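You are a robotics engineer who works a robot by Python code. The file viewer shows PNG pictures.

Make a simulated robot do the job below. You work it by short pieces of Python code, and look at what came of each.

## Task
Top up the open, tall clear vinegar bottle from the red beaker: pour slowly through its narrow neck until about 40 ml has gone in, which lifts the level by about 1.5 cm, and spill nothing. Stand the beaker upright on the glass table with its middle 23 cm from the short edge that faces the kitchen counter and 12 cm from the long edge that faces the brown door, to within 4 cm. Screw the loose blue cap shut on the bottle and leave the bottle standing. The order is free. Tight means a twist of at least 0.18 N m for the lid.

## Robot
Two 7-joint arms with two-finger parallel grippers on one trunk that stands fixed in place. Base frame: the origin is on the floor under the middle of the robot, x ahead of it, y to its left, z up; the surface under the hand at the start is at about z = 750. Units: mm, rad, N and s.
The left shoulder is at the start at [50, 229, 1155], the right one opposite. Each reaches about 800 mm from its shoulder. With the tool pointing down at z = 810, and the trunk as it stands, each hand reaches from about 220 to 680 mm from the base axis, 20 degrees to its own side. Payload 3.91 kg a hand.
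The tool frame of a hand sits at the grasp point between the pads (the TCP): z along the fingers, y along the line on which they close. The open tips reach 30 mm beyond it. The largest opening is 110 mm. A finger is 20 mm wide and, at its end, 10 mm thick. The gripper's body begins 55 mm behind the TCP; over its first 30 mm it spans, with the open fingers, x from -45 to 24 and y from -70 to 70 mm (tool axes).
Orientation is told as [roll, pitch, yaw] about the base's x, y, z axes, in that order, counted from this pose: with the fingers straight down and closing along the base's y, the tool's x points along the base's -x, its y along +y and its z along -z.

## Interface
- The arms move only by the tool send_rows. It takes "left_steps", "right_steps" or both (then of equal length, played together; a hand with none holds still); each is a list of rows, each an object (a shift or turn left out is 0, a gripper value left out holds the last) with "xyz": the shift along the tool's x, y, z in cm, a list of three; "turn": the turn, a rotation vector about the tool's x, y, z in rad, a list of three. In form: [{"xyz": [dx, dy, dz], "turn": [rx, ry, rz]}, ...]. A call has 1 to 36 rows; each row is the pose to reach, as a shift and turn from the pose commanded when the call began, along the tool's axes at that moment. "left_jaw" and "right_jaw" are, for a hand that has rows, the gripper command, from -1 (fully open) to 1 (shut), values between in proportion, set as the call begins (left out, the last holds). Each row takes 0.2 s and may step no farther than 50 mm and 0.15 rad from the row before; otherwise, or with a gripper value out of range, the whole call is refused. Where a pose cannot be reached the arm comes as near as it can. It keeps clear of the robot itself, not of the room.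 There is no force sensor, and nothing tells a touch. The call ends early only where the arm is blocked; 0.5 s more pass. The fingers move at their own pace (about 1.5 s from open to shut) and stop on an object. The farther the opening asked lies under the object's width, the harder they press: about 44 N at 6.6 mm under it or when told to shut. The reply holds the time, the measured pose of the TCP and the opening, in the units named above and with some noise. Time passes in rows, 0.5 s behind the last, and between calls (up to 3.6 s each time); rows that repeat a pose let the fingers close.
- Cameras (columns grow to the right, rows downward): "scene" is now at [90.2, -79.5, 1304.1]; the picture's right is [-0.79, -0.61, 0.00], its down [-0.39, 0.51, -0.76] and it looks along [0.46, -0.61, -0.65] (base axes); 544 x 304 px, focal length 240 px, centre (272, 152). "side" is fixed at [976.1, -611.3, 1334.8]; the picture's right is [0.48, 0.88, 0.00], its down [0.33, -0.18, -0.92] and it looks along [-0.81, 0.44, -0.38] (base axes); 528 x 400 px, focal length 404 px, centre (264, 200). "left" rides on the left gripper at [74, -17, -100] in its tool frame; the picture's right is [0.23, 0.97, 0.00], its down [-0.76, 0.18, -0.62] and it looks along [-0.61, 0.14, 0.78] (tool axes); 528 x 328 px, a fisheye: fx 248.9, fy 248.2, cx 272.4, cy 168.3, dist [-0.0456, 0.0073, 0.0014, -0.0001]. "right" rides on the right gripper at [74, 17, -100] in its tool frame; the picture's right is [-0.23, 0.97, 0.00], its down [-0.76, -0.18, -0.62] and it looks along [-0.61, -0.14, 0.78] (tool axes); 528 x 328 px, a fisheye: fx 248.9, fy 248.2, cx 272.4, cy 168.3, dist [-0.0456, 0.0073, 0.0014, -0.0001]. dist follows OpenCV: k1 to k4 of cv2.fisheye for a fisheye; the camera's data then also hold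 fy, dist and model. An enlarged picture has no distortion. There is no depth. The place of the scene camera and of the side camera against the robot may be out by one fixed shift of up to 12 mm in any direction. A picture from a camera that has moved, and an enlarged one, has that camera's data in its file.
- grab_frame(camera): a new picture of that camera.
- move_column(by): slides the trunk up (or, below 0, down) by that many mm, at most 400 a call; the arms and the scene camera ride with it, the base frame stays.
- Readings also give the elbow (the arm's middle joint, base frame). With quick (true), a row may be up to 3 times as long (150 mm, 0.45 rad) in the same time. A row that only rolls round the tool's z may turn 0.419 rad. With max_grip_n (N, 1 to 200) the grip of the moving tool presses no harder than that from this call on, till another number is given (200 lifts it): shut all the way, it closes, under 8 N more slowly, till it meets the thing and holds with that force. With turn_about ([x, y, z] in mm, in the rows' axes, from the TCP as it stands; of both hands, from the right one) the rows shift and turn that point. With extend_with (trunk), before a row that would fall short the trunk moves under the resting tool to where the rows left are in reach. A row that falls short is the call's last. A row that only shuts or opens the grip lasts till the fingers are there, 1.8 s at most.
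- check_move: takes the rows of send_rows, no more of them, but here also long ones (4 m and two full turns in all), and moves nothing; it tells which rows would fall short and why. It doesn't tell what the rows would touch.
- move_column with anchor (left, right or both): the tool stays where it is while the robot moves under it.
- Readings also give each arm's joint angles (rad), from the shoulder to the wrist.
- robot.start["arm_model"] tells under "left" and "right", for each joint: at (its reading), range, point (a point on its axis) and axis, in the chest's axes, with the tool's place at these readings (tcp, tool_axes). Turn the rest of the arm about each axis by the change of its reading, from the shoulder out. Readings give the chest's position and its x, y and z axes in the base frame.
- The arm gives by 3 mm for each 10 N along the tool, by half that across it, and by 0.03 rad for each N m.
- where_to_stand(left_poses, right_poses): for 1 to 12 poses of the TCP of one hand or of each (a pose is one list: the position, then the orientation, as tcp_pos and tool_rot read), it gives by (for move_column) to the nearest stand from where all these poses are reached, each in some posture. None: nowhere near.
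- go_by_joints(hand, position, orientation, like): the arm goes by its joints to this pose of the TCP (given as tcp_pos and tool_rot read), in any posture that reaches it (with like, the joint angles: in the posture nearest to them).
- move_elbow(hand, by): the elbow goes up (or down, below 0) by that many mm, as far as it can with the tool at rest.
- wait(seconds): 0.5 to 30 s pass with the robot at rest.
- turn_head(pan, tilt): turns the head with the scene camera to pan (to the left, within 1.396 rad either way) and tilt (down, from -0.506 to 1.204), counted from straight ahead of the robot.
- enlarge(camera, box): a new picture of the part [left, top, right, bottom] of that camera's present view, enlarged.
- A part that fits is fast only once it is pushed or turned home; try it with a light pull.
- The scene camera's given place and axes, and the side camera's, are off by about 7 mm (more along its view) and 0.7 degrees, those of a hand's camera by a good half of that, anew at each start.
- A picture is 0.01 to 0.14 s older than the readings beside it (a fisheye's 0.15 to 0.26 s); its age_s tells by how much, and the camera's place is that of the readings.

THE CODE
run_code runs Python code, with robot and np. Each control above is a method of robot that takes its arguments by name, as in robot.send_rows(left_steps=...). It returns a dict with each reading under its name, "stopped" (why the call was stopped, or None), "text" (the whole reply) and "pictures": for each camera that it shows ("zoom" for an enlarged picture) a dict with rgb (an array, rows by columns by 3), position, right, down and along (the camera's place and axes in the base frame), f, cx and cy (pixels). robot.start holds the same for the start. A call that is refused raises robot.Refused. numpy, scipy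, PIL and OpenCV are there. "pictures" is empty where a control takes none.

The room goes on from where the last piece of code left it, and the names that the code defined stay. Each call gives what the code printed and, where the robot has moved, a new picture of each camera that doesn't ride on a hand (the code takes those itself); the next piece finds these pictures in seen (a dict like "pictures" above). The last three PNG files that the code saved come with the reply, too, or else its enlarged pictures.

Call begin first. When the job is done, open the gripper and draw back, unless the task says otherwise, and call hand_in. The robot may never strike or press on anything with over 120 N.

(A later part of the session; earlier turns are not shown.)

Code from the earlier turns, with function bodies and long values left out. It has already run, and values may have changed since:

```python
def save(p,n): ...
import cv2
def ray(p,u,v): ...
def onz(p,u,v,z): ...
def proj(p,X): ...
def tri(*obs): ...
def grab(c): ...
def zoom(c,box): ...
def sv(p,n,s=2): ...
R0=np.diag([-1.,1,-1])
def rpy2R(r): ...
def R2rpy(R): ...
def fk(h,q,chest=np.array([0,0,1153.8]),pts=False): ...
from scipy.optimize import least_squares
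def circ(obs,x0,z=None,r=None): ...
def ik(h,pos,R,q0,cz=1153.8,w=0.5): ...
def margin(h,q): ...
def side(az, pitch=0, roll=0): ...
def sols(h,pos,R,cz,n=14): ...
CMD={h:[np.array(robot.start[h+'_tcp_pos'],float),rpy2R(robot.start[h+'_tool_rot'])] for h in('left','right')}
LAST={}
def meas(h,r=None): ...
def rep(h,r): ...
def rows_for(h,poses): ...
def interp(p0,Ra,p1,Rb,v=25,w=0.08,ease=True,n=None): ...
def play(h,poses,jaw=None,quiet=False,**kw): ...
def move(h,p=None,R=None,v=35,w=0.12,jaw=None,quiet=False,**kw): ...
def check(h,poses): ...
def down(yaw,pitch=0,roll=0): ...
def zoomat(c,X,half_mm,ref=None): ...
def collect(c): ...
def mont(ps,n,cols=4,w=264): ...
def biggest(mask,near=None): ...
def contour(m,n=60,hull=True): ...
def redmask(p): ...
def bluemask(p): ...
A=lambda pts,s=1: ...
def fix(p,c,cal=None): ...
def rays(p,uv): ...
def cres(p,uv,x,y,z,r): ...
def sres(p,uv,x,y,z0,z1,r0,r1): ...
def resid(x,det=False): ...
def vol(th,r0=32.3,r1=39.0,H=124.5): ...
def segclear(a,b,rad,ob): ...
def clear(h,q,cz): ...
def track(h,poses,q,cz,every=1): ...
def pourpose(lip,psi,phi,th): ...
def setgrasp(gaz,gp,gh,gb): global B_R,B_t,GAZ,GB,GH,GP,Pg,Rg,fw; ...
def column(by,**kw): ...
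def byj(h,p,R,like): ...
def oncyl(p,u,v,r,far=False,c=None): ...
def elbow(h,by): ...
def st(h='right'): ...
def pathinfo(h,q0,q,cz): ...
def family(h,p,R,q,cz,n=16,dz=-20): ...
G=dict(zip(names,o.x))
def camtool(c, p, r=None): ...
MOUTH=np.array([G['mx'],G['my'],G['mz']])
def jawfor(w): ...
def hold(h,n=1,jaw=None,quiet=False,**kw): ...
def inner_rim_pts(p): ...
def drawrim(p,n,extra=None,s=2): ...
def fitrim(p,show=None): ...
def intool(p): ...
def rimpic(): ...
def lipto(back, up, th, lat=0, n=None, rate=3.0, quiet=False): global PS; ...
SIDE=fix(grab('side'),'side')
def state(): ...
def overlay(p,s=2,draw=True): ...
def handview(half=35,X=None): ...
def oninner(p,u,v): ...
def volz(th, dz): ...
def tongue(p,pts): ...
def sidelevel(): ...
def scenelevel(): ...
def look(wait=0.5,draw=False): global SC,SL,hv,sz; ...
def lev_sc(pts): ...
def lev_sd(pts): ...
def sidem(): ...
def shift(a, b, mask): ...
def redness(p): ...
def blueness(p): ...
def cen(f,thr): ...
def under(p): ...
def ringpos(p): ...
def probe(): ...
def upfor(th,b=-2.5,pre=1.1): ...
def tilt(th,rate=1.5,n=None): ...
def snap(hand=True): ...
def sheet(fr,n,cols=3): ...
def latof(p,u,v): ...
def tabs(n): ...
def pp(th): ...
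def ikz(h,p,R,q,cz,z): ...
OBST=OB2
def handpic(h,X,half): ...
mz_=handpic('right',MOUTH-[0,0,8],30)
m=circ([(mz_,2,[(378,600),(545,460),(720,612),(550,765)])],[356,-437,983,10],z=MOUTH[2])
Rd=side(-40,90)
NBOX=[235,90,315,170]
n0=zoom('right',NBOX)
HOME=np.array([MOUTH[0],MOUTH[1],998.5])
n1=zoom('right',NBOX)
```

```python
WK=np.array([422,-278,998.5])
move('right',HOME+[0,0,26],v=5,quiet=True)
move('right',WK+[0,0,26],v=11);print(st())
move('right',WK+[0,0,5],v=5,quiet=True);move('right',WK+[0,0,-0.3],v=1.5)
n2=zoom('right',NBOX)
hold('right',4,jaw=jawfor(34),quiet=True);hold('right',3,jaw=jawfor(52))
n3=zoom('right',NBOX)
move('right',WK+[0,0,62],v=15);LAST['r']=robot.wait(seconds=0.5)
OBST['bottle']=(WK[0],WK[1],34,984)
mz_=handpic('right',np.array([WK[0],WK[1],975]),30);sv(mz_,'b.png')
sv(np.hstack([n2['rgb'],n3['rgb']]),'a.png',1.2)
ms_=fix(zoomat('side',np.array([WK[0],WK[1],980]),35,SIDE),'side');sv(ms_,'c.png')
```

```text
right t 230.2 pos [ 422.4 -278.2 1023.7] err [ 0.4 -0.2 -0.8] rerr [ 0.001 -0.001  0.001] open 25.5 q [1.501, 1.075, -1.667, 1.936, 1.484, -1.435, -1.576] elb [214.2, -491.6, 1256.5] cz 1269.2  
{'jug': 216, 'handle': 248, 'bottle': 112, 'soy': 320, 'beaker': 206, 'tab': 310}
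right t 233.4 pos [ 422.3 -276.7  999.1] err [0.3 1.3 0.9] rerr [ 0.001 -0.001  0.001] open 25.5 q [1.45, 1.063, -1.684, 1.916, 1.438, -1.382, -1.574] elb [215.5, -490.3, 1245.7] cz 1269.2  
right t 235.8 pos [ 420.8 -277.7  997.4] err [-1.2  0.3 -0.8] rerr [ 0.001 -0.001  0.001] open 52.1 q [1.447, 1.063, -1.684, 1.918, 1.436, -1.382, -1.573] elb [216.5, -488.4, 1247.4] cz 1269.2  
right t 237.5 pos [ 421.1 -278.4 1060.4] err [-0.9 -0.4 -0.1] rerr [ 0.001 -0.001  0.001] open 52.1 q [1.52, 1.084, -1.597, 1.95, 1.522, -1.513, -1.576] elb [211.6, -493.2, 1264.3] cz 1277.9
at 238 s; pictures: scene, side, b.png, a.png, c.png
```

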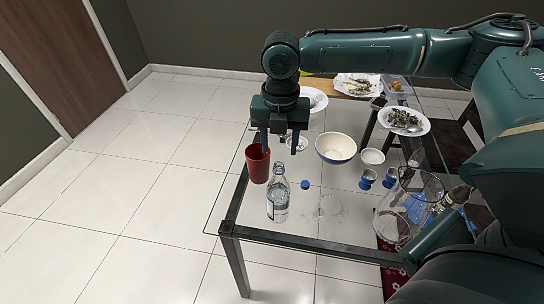

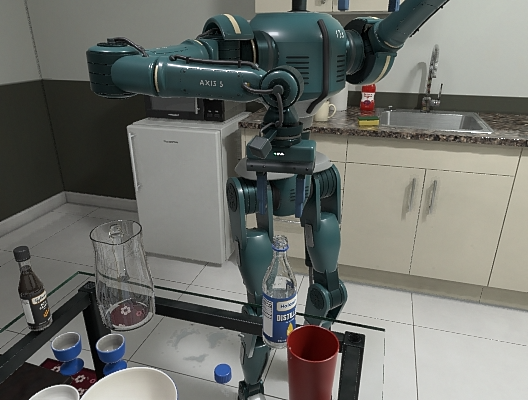

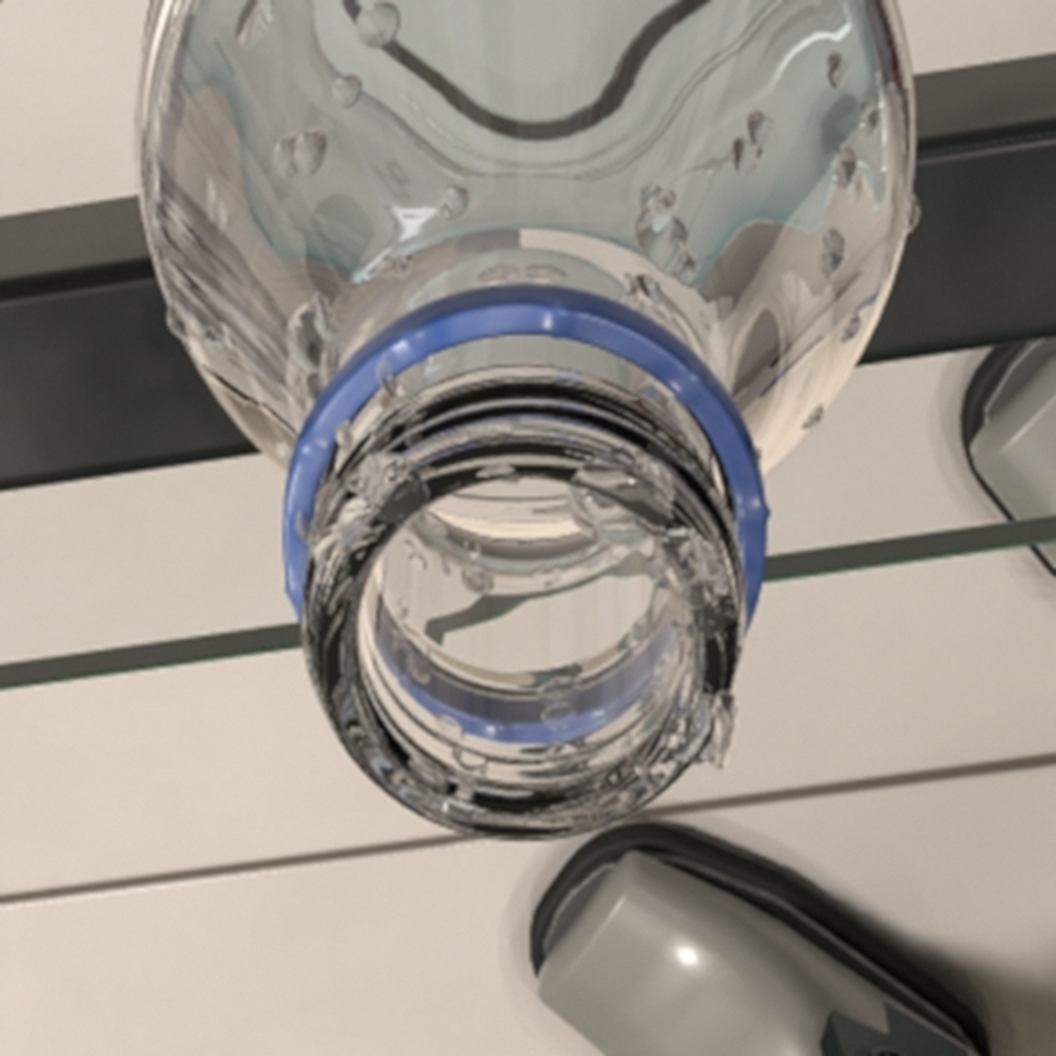

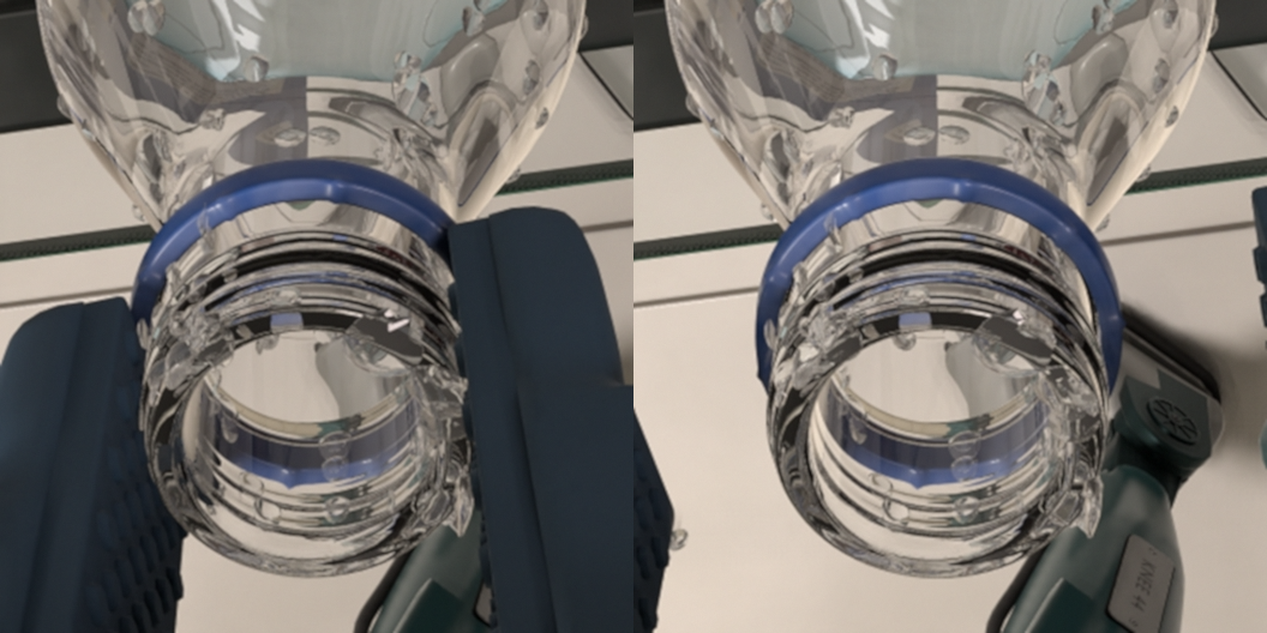

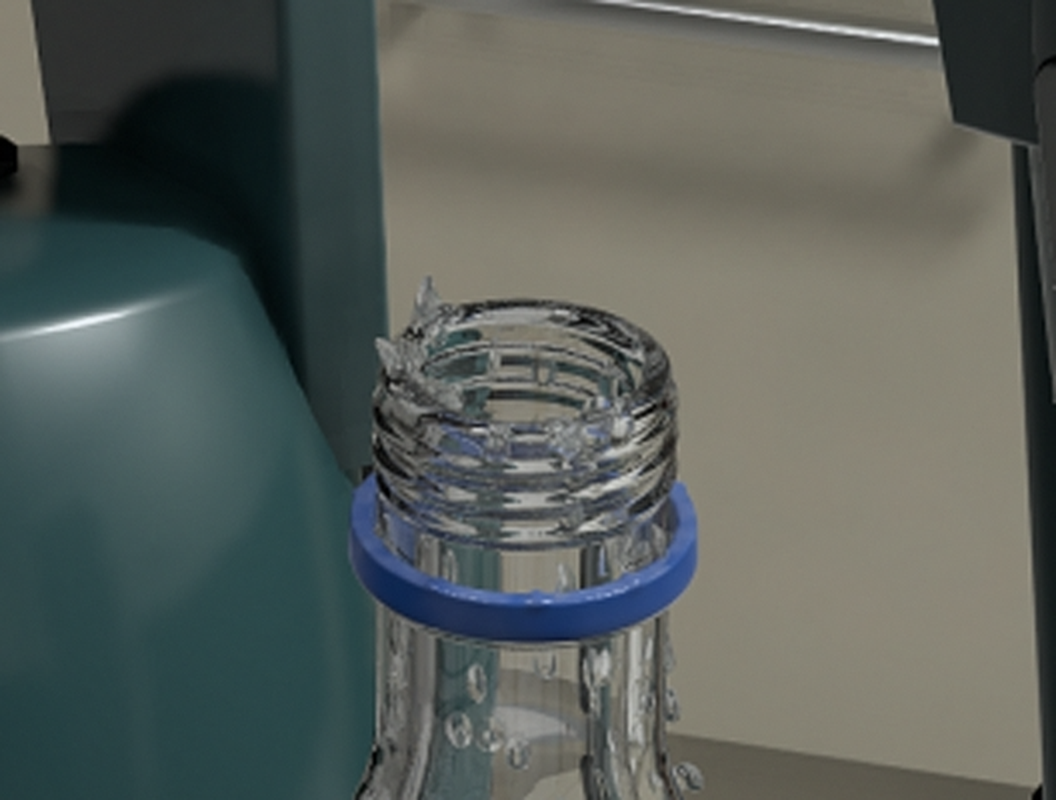

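```python
print(circ([(mz_,2,[(357,625),(525,478),(697,635),(530,790)])],[422,-278,983,10],z=MOUTH[2]), circ([(ms_,2,[(410,365),(530,315),(645,368),(530,420)])],[422,-278,983,10],z=MOUTH[2]))
CAP=np.array([G['cx'],G['cy'],760.])
move('right',[CAP[0],CAP[1],1050],Rd,quiet=True);print(st())
move('right',[CAP[0],CAP[1],920],Rd,v=25,quiet=True);print(st())
move('right',[CAP[0],CAP[1],830],Rd,v=20);print(st())
LAST['r']=robot.wait(seconds=0.5)
cz_=handpic('right',CAP,30);c=contour(biggest(bluemask(cz_),np.array([264,264])),40)
def fitcap(p,c,z0,z1,x0):
    o=least_squares(lambda x:sres(p,c,x[0],x[1],z0,z1,x[2],x[2]),x0,loss='soft_l1',f_scale=0.3);return o.x.round(2),np.abs(o.fun).mean().round(2)
print(fitcap(cz_,c,G['tz'],G['cz'],[459,-416,15.7]),CAP)
im=cz_['rgb'].copy()
for u,v in c:cv2.circle(im,(int(u),int(v)),2,(0,255,0),-1)
sv(im,'a.png',1.5);sv(grab('right'),'b.png')
```

```text
(array([ 421.13, -276.96,  982.88,   10.  ]), array([ 0.2, -0.2,  0.2, -0.2])) (array([ 421.56, -277.89,  983.  ,   10.19]), array([ 0.2, -0.2,  0.2, -0.2]))
{'jug': 194, 'handle': 252, 'bottle': 125, 'soy': 314, 'beaker': 218, 'tab': 339}
{'jug': 129, 'handle': 216, 'bottle': 40, 'soy': 291, 'beaker': 96, 'tab': 207}
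right t 243.6 pos [ 458.9 -416.3  829.4] err [-0.5  0.  -0.6] rerr [ 0.001 -0.001  0.001] open 52.1 q [1.068, 0.976, -1.677, 1.239, 1.457, -0.986, -2.131] elb [217.4, -475.2, 1189.1] cz 1280.8  
{'jug': 113, 'handle': 179, 'bottle': 40, 'soy': 273, 'beaker': 39, 'tab': 117}
(array([ 459.19, -417.21,   15.42]), np.float64(0.12)) [ 459.3853329  -416.31364794  760.        ]
at 244 s; pictures: scene, side, a.png, b.png
```

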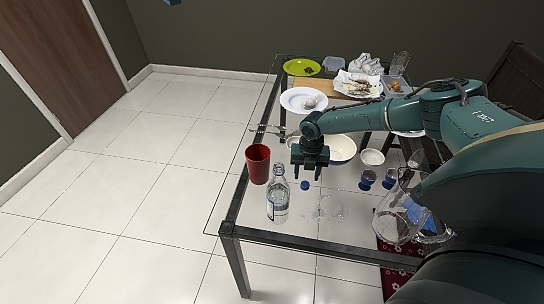

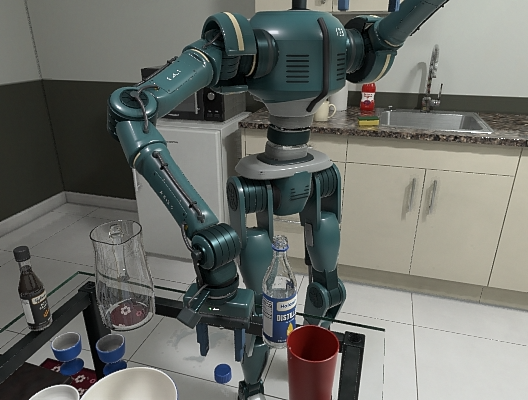

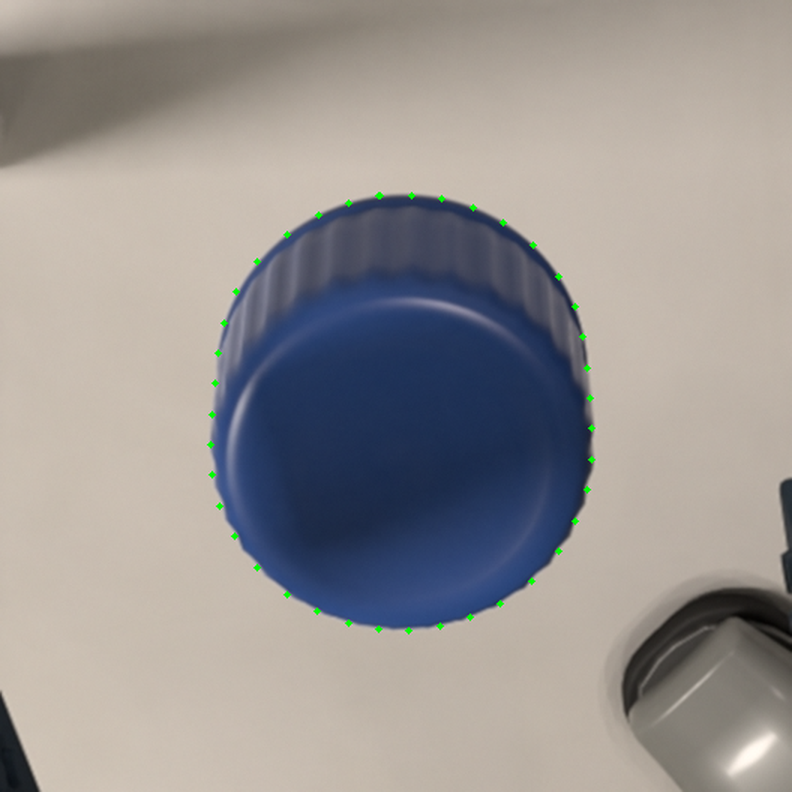

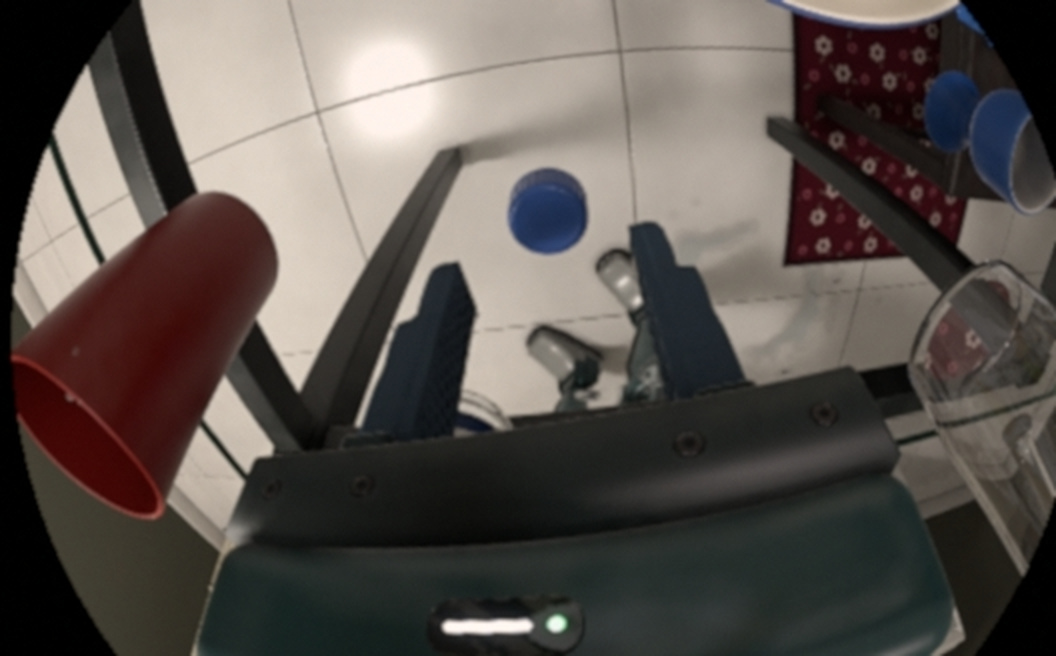

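```python
PC=np.array([459.3,-416.8,785.5])
move('right',PC+[0,0,12],Rd,v=10,quiet=True);move('right',PC,Rd,v=3);print(st())
LAST['r']=robot.wait(seconds=0.5)
CBOX=[235,90,315,170]
k0=zoom('right',CBOX)
def capintool(p):
    q=intool(p);c=contour(biggest(bluemask(p),np.array([264,300])),60)
    return q,c
q_,c=capintool(k0)
hz=CMD['right'][0][2]
o_=least_squares(lambda x:sres(q_,c,x[0],x[1],x[2],x[2]-15.4,15.5,15.5),[0,0,32.5],loss='soft_l1',f_scale=0.3);print(o_.x.round(2),np.abs(o_.fun).mean())
im=k0['rgb'].copy()
for u,v in c:cv2.circle(im,(int(u),int(v)),2,(0,255,0),-1)
sv(im,'a.png',1.5);sv(zoomat('side',CAP+[0,0,10],40,SIDE),'b.png')
```

```text
right t 247.0 pos [ 460.4 -416.9  784.4] err [ 1.1 -0.1 -1.1] rerr [ 0.001 -0.001  0.001] open 52.1 q [1.009, 0.881, -1.71, 1.082, 1.504, -0.895, -2.192] elb [228.1, -455.6, 1164.4] cz 1278.5  
{'jug': 92, 'handle': 165, 'bottle': 41, 'soy': 270, 'beaker': 34, 'tab': 72}
[ 1.22  0.53 33.81] 0.19926220442195686
at 248 s; pictures: scene, side, a.png, b.png
```

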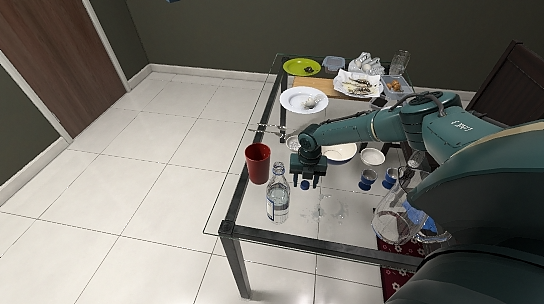

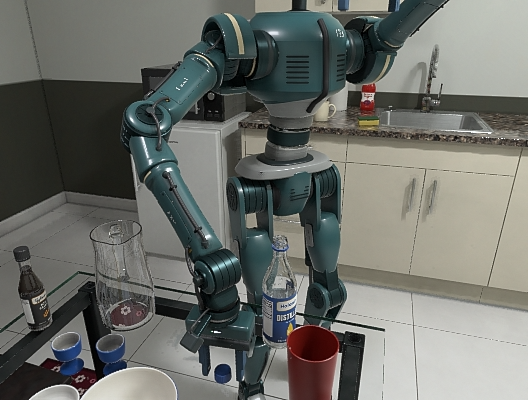

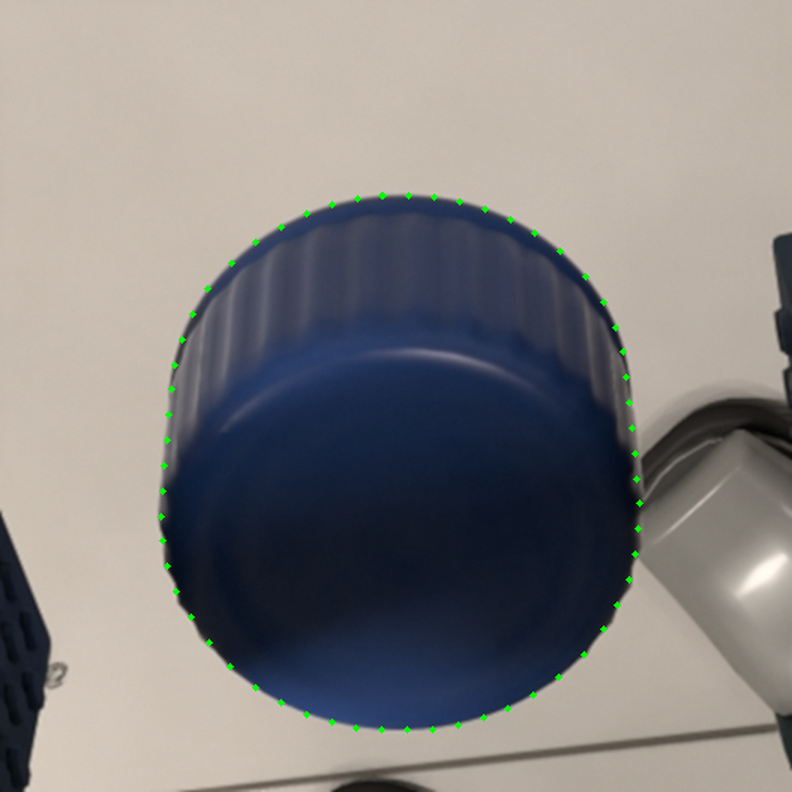

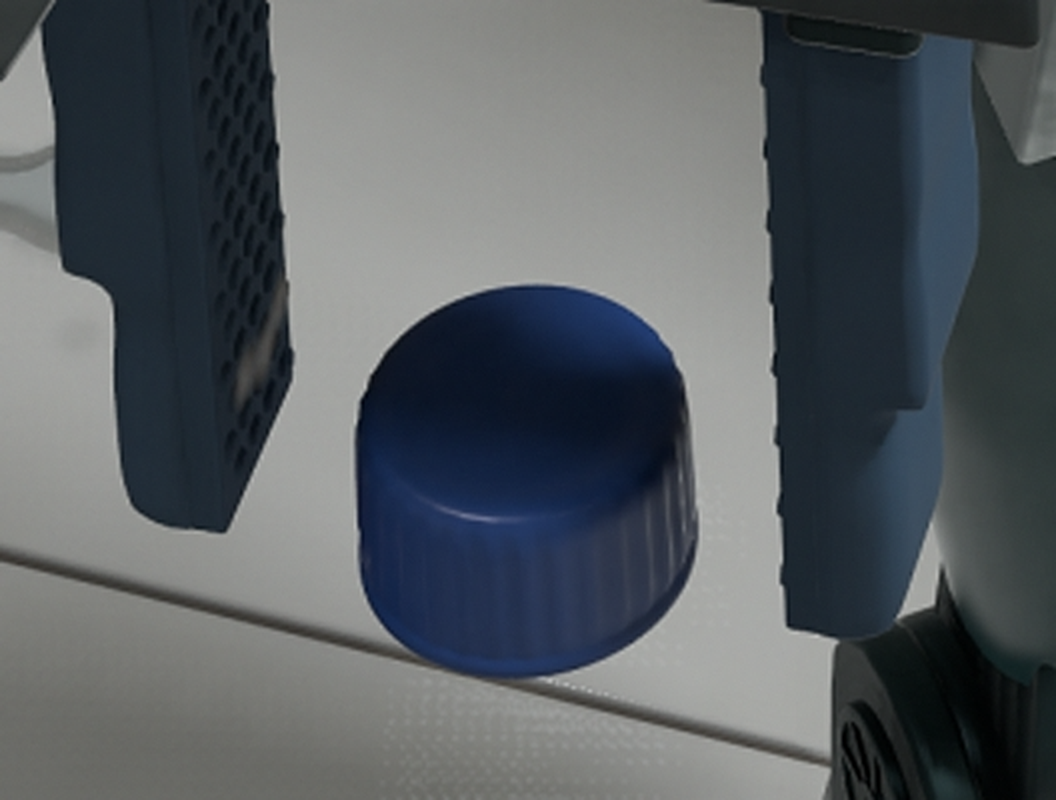

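```python
PC=PC+Rd[:,0]*1.4
move('right',PC,Rd,v=1,quiet=True)
hold('right',3,jaw=jawfor(38),quiet=True)
hold('right',1,jaw=1,max_grip_n=20,quiet=True);hold('right',3)
k1=zoom('right',CBOX)
move('right',PC+[0,0,30],v=6,quiet=True);LAST['r']=robot.wait(seconds=0.5)
k2=zoom('right',CBOX)
sv(np.hstack([k1['rgb'],k2['rgb']]),'a.png',1.5)
cs=fix(zoomat('side',CAP+[0,0,40],35,SIDE),'side');sv(cs,'b.png')
move('right',[PC[0],PC[1],1060],v=30);print(st())
```

```text
right t 250.9 pos [ 459.7 -417.4  784.5] err [-0.7  0.3 -1. ] rerr [ 0.001 -0.001  0.001] open 30.7 q [1.007, 0.881, -1.709, 1.077, 1.506, -0.897, -2.197] elb [228.8, -454.4, 1161.8] cz 1278.5  
right t 256.3 pos [ 459.5 -418.9 1061.2] err [-0.9 -1.2  1.2] rerr [ 0.001 -0.001  0.001] open 30.7 q [1.517, 1.223, -1.583, 1.611, 1.55, -1.506, -2.054] elb [174.9, -515.5, 1267.7] cz 1276.9  
{'jug': 200, 'handle': 256, 'bottle': 133, 'soy': 317, 'beaker': 226, 'tab': 347}
at 256 s; pictures: scene, side, a.png, b.png
```

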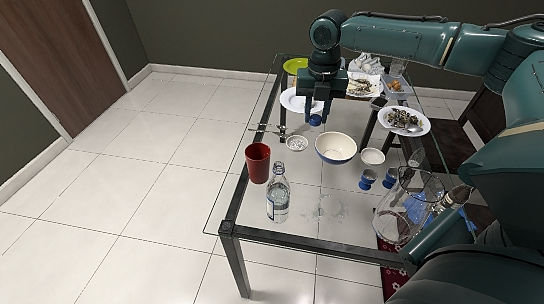

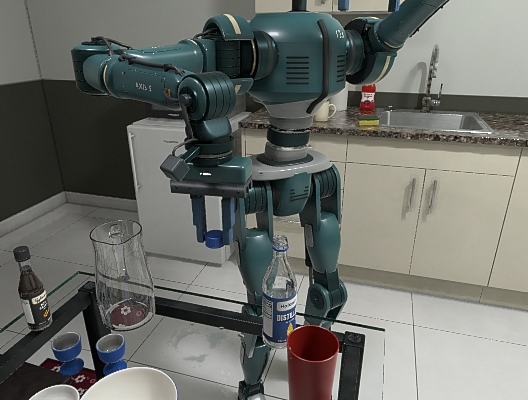

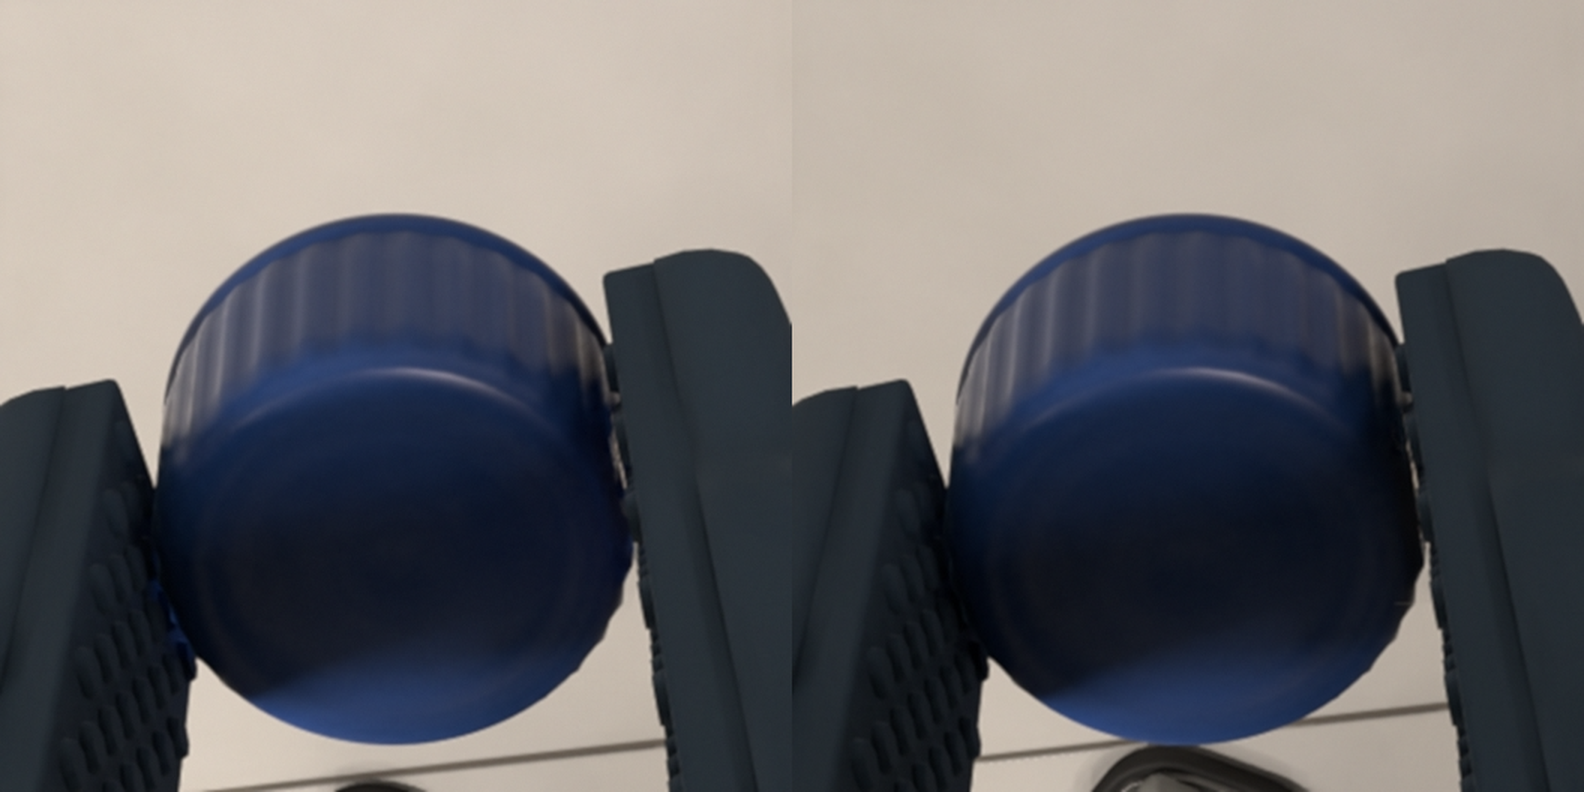

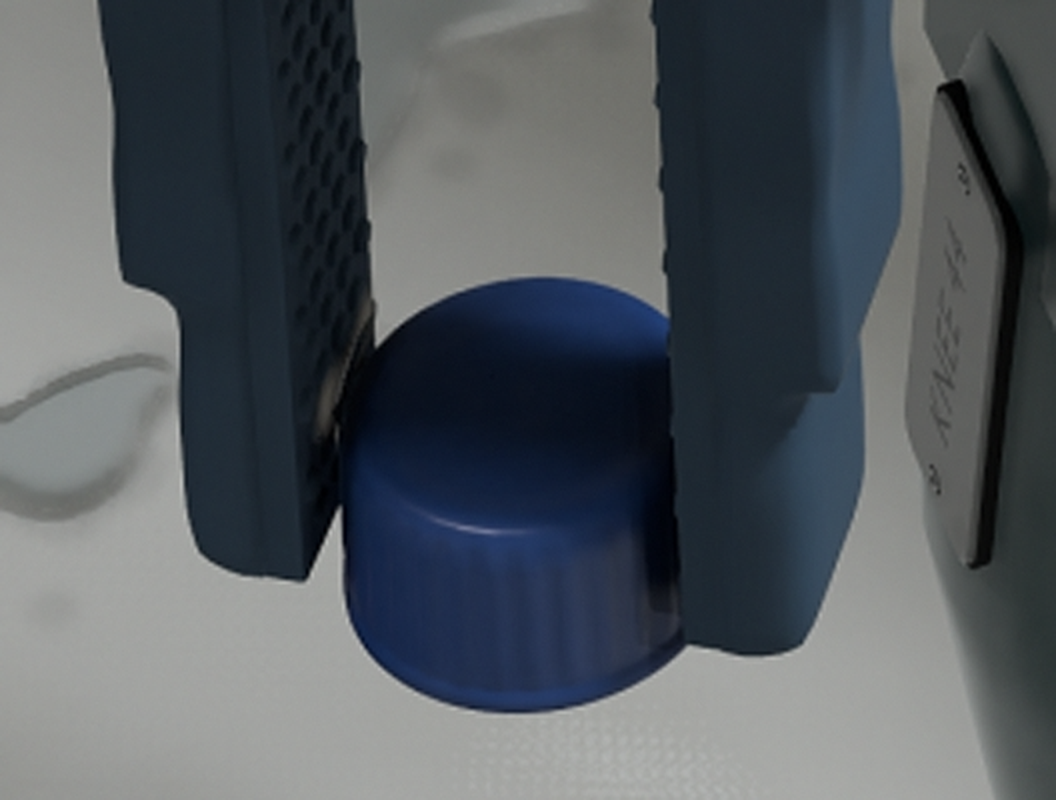

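```python
column(-95,anchor='right');print(st())
CMD['left']=[meas('left')[0],R0.copy()]
BW=np.array([421.4,-277.5,752.3])
LAZ,LP=-70,20;RL=side(LAZ,LP);fl=np.array([np.cos(np.radians(LAZ)),np.sin(np.radians(LAZ)),0])
PL=BW+[0,0,88]-fl*5
cz=LAST['r']['chest position'][2];ql=np.array(LAST['r']['left_joint angles'])
for like in([1.0,-0.1,-1.7,1.3,-0.4,-0.3,-1.6],[1.0,-0.1,-1.7,1.3,2.5,0.3,1.5],[1.4,-0.1,-2.0,1.3,2.0,-0.3,1.5]):
    print('like',like)
    q,e=ik('left',PL,RL,np.array(like),cz,w=0.5)
    q=track('left',[(PL,RL),(PL-fl*45+[0,0,10],RL),(PL-fl*90+[0,0,30],RL),(PL-fl*130+[0,0,90],RL),(PL-fl*170+[0,0,170],RL)],q,cz)
    print(pathinfo('left',ql,q,cz))
```

```text
left t 258.4 pos [ 348.5  -51.4 1301. ] err [ 0.2 -0.2  3.8] rerr [-0.001 -0.001 -0.   ] open 110.1 q [2.15, 0.014, -1.25, 1.279, 2.084, -2.002, 1.477] elb [307.2, 217.0, 1357.4] cz 1182.3  
right t 258.4 pos [ 459.9 -418.9 1061.7] err [-0.5 -1.2  1.7] rerr [ 0.001 -0.001  0.001] open 30.7 q [1.698, 1.206, -1.52, 1.588, 1.62, -1.738, -2.056] elb [176.9, -514.5, 1198.4] cz 1182.3  
{'jug': 174, 'handle': 183, 'bottle': 133, 'soy': 257, 'beaker': 226, 'tab': 348}
like [1.0, -0.1, -1.7, 1.3, -0.4, -0.3, -1.6]
[ 420. -273.  840.] [ 1.   -0.13 -1.8   1.16 -0.38 -0.2  -1.61] e 0.0 m 0.27 elb [ 303.  170. 1013.] {'jug': 232, 'handle': 299, 'bottle': 7, 'soy': 459, 'beaker': 106, 'tab': 68}
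[ 404. -231.  850.] [ 1.03  0.03 -1.83  1.4  -0.36 -0.29 -1.62] e 0.0 m 0.43 elb [ 314.  218. 1019.] {'jug': 265, 'handle': 324, 'bottle': 52, 'soy': 492, 'beaker': 147, 'tab': 78}
[ 389. -188.  870.] [ 1.09  0.17 -1.86  1.63 -0.34 -0.37 -1.63] e 0.0 m 0.57 elb [ 321.  263. 1035.] {'jug': 300, 'handle': 352, 'bottle': 97, 'soy': 527, 'beaker': 189, 'tab': 98}
[ 375. -151.  930.] [ 1.27  0.3  -1.9   1.9  -0.2  -0.47 -1.64] e 0.0 m 0.61 elb [ 336.  303. 1086.] {'jug': 332, 'handle': 380, 'bottle': 137, 'soy': 560, 'beaker': 234, 'tab': 158}
[ 362. -113. 1010.] [ 1.51  0.43 -1.91  2.16 -0.01 -0.53 -1.64] e 0.0 m 0.35 elb [ 339.  341. 1159.] {'jug': 371, 'handle': 414, 'bottle': 181, 'soy': 600, 'beaker': 298, 'tab': 238}
(166, 0, 158)
like [1.0, -0.1, -1.7, 1.3, 2.5, 0.3, 1.5]
[ 420. -273.  840.] [ 1.01 -0.13 -1.82  1.16  2.71  0.21  1.6 ] e 0.0 m 0.15 elb [ 306.  169. 1016.] {'jug': 232, 'handle': 299, 'bottle': 7, 'soy': 459, 'beaker': 106, 'tab': 68}
[ 404. -231.  850.] [ 1.05  0.02 -1.85  1.4   2.74  0.3   1.59] e 0.0 m 0.13 elb [ 317.  216. 1024.] {'jug': 265, 'handle': 324, 'bottle': 52, 'soy': 492, 'beaker': 147, 'tab': 78}
[ 389. -188.  870.] [ 1.11  0.17 -1.89  1.63  2.77  0.38  1.58] e 0.0 m 0.1 elb [ 324.  261. 1041.] {'jug': 300, 'handle': 352, 'bottle': 97, 'soy': 527, 'beaker': 189, 'tab': 98}
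[ 375. -151.  930.] [ 1.33  0.28 -1.96  1.9   2.86  0.48  1.64] e 0.0 m 0.0 elb [ 342.  297. 1102.] {'jug': 332, 'handle': 380, 'bottle': 137, 'soy': 560, 'beaker': 234, 'tab': 158}
[ 362. -113. 1010.] [ 1.73  0.33 -2.12  2.16  2.86  0.56  1.95] e 0.0 m 0.0 elb [ 346.  314. 1221.] {'jug': 371, 'handle': 414, 'bottle': 181, 'soy': 600, 'beaker': 298, 'tab': 238}
(95, 0, 153)
like [1.4, -0.1, -2.0, 1.3, 2.0, -0.3, 1.5]
[ 420. -273.  840.] [ 1.07 -0.15 -1.9   1.16  2.57  0.24  1.85] e 0.0 m 0.25 elb [ 313.  165. 1030.] {'jug': 232, 'handle': 299, 'bottle': 7, 'soy': 459, 'beaker': 106, 'tab': 68}
[ 404. -231.  850.] [ 1.13 -0.   -1.95  1.4   2.61  0.34  1.83] e 0.0 m 0.25 elb [ 327.  209. 1043.] {'jug': 265, 'handle': 324, 'bottle': 52, 'soy': 492, 'beaker': 147, 'tab': 78}
[ 389. -188.  870.] [ 1.2   0.13 -1.99  1.63  2.65  0.42  1.81] e 0.0 m 0.22 elb [ 336.  252. 1063.] {'jug': 300, 'handle': 352, 'bottle': 97, 'soy': 527, 'beaker': 189, 'tab': 98}
[ 375. -151.  930.] [ 1.39  0.25 -2.03  1.9   2.78  0.51  1.78] e 0.0 m 0.08 elb [ 348.  289. 1120.] {'jug': 332, 'handle': 380, 'bottle': 137, 'soy': 560, 'beaker': 234, 'tab': 158}
[ 362. -113. 1010.] [ 1.73  0.33 -2.12  2.16  2.86  0.56  1.95] e 0.0 m 0.0 elb [ 346.  314. 1221.] {'jug': 371, 'handle': 414, 'bottle': 181, 'soy': 600, 'beaker': 298, 'tab': 238}
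(95, 0, 153)
at 258 s; pictures: scene, side
```

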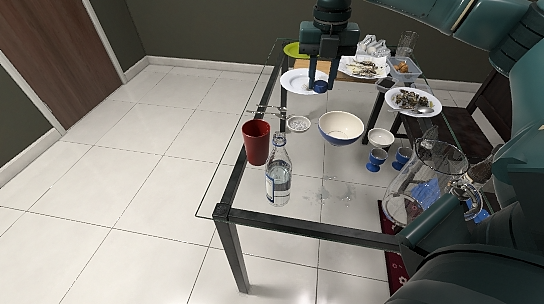

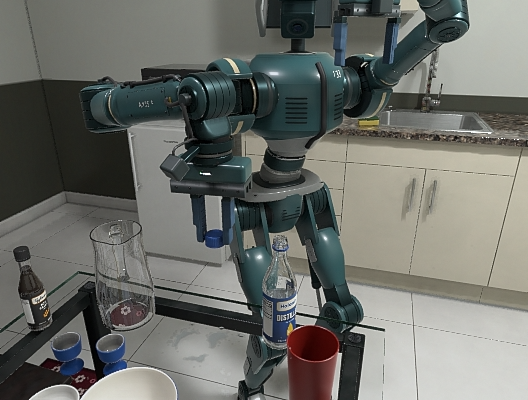

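```python
p=PL-fl*185+[0,0,170]
q,e=ik('left',p,RL,np.array([1.51,0.43,-1.91,2.16,-0.01,-0.53,-1.64]),cz);print(p,q.round(2),pathinfo('left',ql,q,cz))
byj('left',p,RL,q);print(st('left'))
sv(grab('left'),'a.png')
```

```text
[ 356.41617277  -98.95840205 1010.3       ] [ 1.51  0.48 -1.91  2.2  -0.03 -0.53 -1.64] (170, 0, 167)
left t 262.5 pos [ 356.9  -99.5 1010.5] err [ 0.5 -0.5  0.2] rerr [ 0.001 -0.004  0.002] open 110.1 q [1.527, 0.476, -1.918, 2.208, -0.024, -0.532, -1.634] elb [334.0, 354.0, 1159.6] cz 1179.1  
{'jug': 383, 'handle': 425, 'bottle': 196, 'soy': 612, 'beaker': 311, 'tab': 238}
at 262 s; pictures: scene, side, a.png
```

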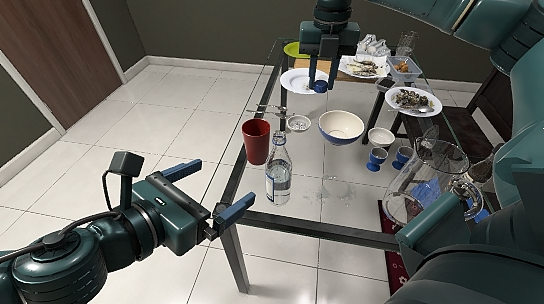

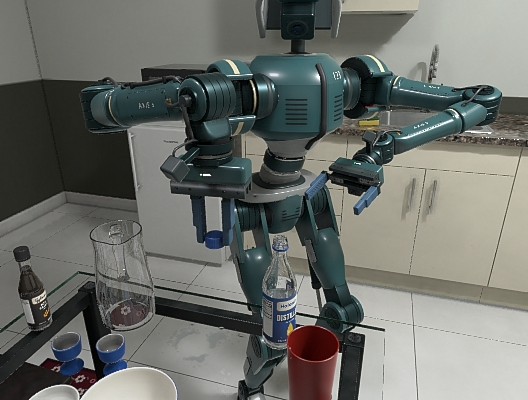

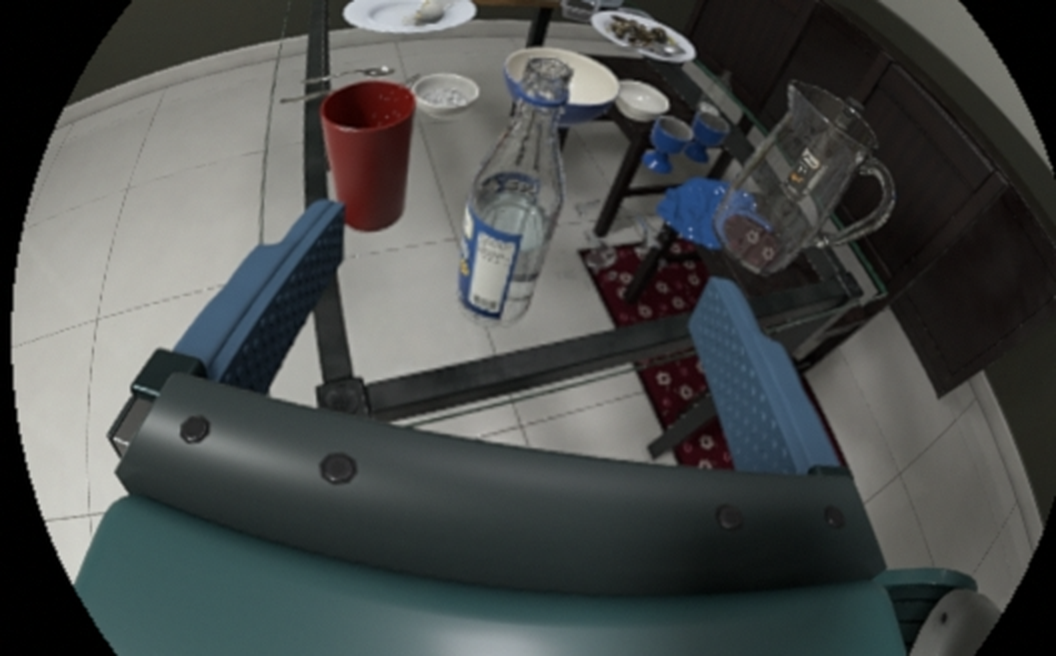

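```python
PL=BW+[0,0,80]-fl*5
move('left',PL-fl*95+[0,0,35],RL,v=25);print(st('left'))
move('left',PL-fl*45+[0,0,10],RL,v=15,quiet=True)
move('left',PL,RL,v=10);print(st('left'))
hold('left',3,jaw=jawfor(78),max_grip_n=40)
LAST['r']=robot.wait(seconds=0.5)
sv(grab('left'),'a.png')
g=fix(grab('scene'),'scene');sv(zoomat('scene',BW+[0,10,100],90,g),'b.png');sv(zoomat('side',BW+[0,10,130],110,SIDE),'c.png')
```

```text
left t 264.9 pos [ 387.8 -184.6  868.3] err [ 0.6 -1.1  1. ] rerr [ 0.    -0.002  0.003] open 110.1 q [1.098, 0.185, -1.864, 1.648, -0.347, -0.379, -1.614] elb [322.5, 267.0, 1032.4] cz 1179.4  
{'jug': 304, 'handle': 355, 'bottle': 101, 'soy': 531, 'beaker': 193, 'tab': 97}
left t 268.1 pos [ 419.5 -273.2  832.2] err [-0.2 -0.4 -0.1] rerr [ 0.    -0.001  0.003] open 110.1 q [0.981, -0.133, -1.794, 1.141, -0.417, -0.197, -1.587] elb [301.4, 166.2, 1007.0] cz 1179.3  
{'jug': 231, 'handle': 298, 'bottle': 6, 'soy': 458, 'beaker': 106, 'tab': 60}
left t 269.5 pos [ 419.3 -273.4  832.3] err [-0.4 -0.6  0. ] rerr [ 0.    -0.001  0.003] open 78.2 q [0.981, -0.133, -1.794, 1.141, -0.417, -0.197, -1.587] elb [301.4, 166.2, 1007.0] cz 1179.3
at 270 s; pictures: scene, side, a.png, b.png, c.png
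```

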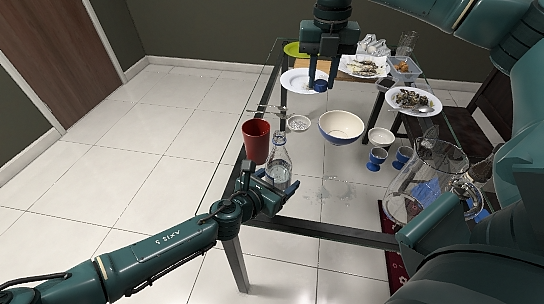

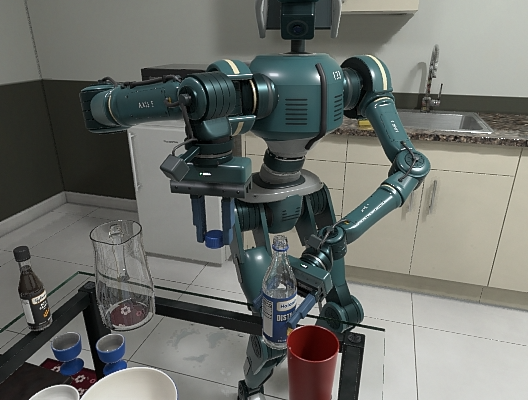

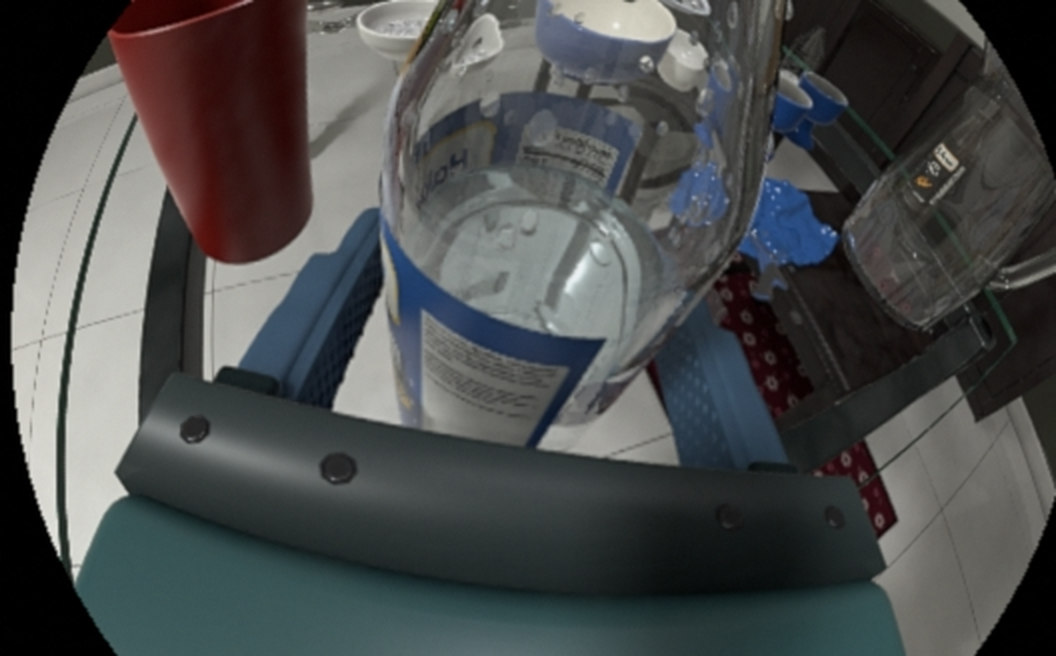

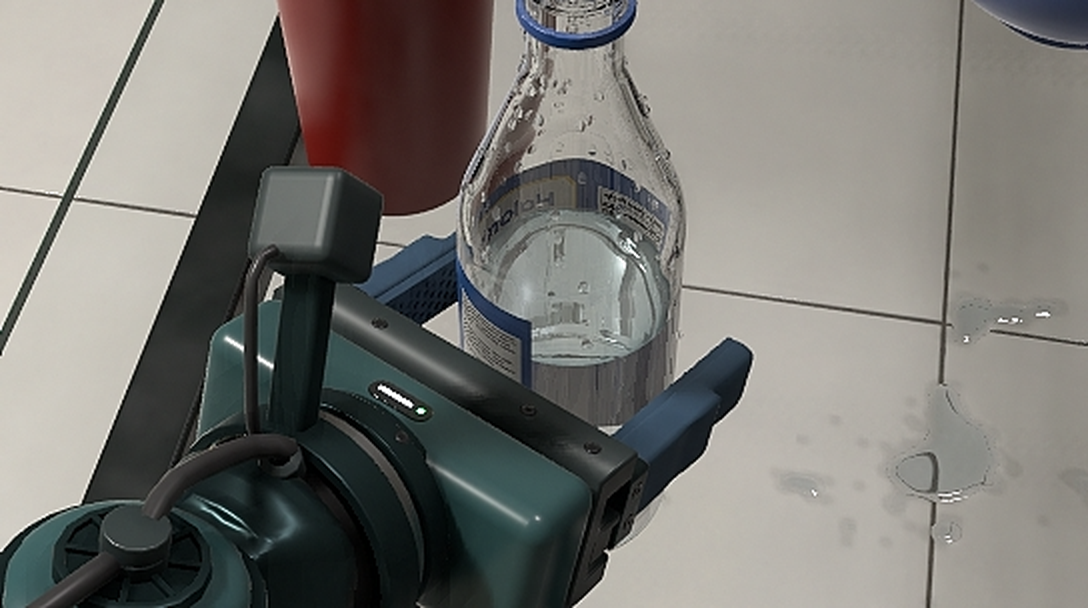

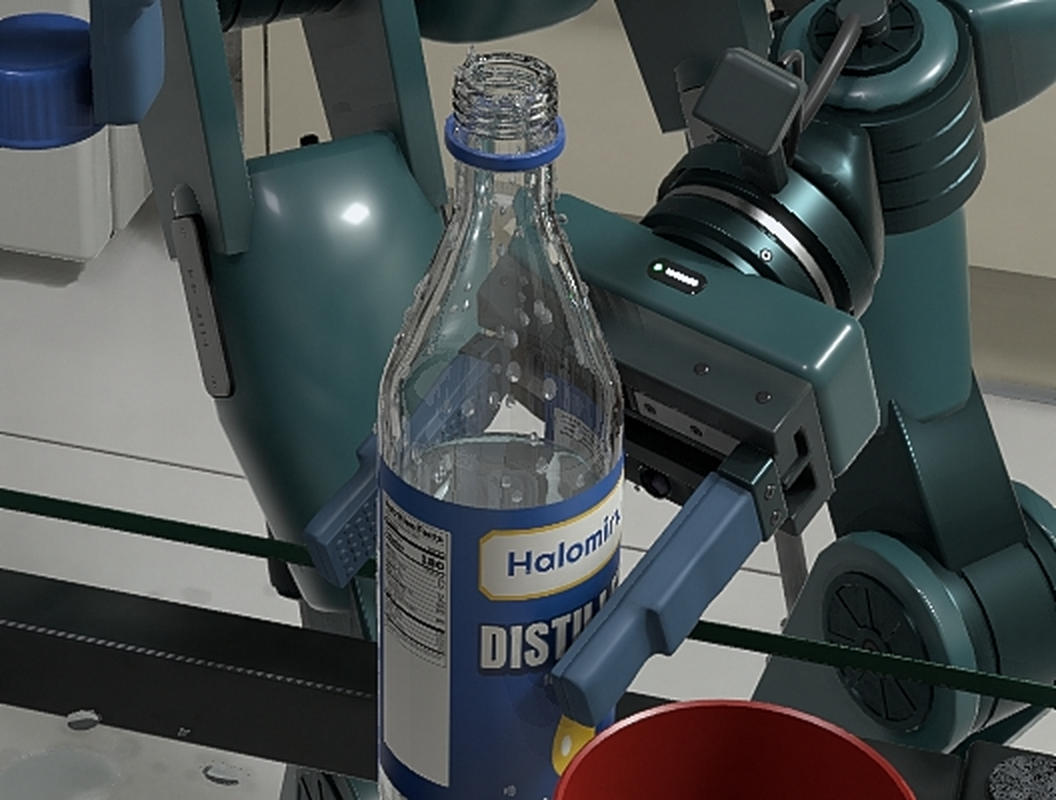

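```python
M2=np.array([BW[0],BW[1],983.])
uv=proj(SIDE,M2+[0,0,3])[0];WB=[int(uv[0]-29),int(uv[1]-22),int(uv[0]+29),int(uv[1]+22)]
g=fix(grab('scene'),'scene');uv=proj(g,M2+[0,0,0])[0];WS=[int(uv[0]-36),int(uv[1]-20),int(uv[0]+36),int(uv[1]+20)]
def two():return fix(zoom('side',WB),'side'),fix(zoom('scene',WS),'scene')
a0,s0=two()
hold('left',3,jaw=jawfor(69),quiet=True)
hold('left',1,jaw=1,max_grip_n=40,quiet=True);hold('left',3)
a1,s1=two()
sv(np.hstack([a0['rgb'],a1['rgb']]),'a.png',1.5);sv(np.vstack([s0['rgb'],s1['rgb']]),'b.png',1.8)
def ringc(p):
    f=blueness(p);m=biggest(f>0.13,proj(p,M2-[0,0,18])[0]);return cen(f*cv2.dilate(m.astype(np.uint8),np.ones((5,5))),0.15)
print(tri((a0,*ringc(a0)),(s0,*ringc(s0))),tri((a1,*ringc(a1)),(s1,*ringc(s1))))
```

```text
left t 272.8 pos [ 419.2 -273.2  832.3] err [-0.5 -0.4  0. ] rerr [ 0.001 -0.    -0.004] open 64.6 q [0.983, -0.131, -1.794, 1.14, -0.417, -0.188, -1.587] elb [301.4, 166.2, 1007.0] cz 1179.3  
(array([ 420.23394963, -276.51708947,  959.57954498]), [0.3, 0.3]) (array([ 418.90854748, -276.60660721,  959.57823146]), [0.4, 0.4])
at 273 s; pictures: scene, side, a.png, b.png
```

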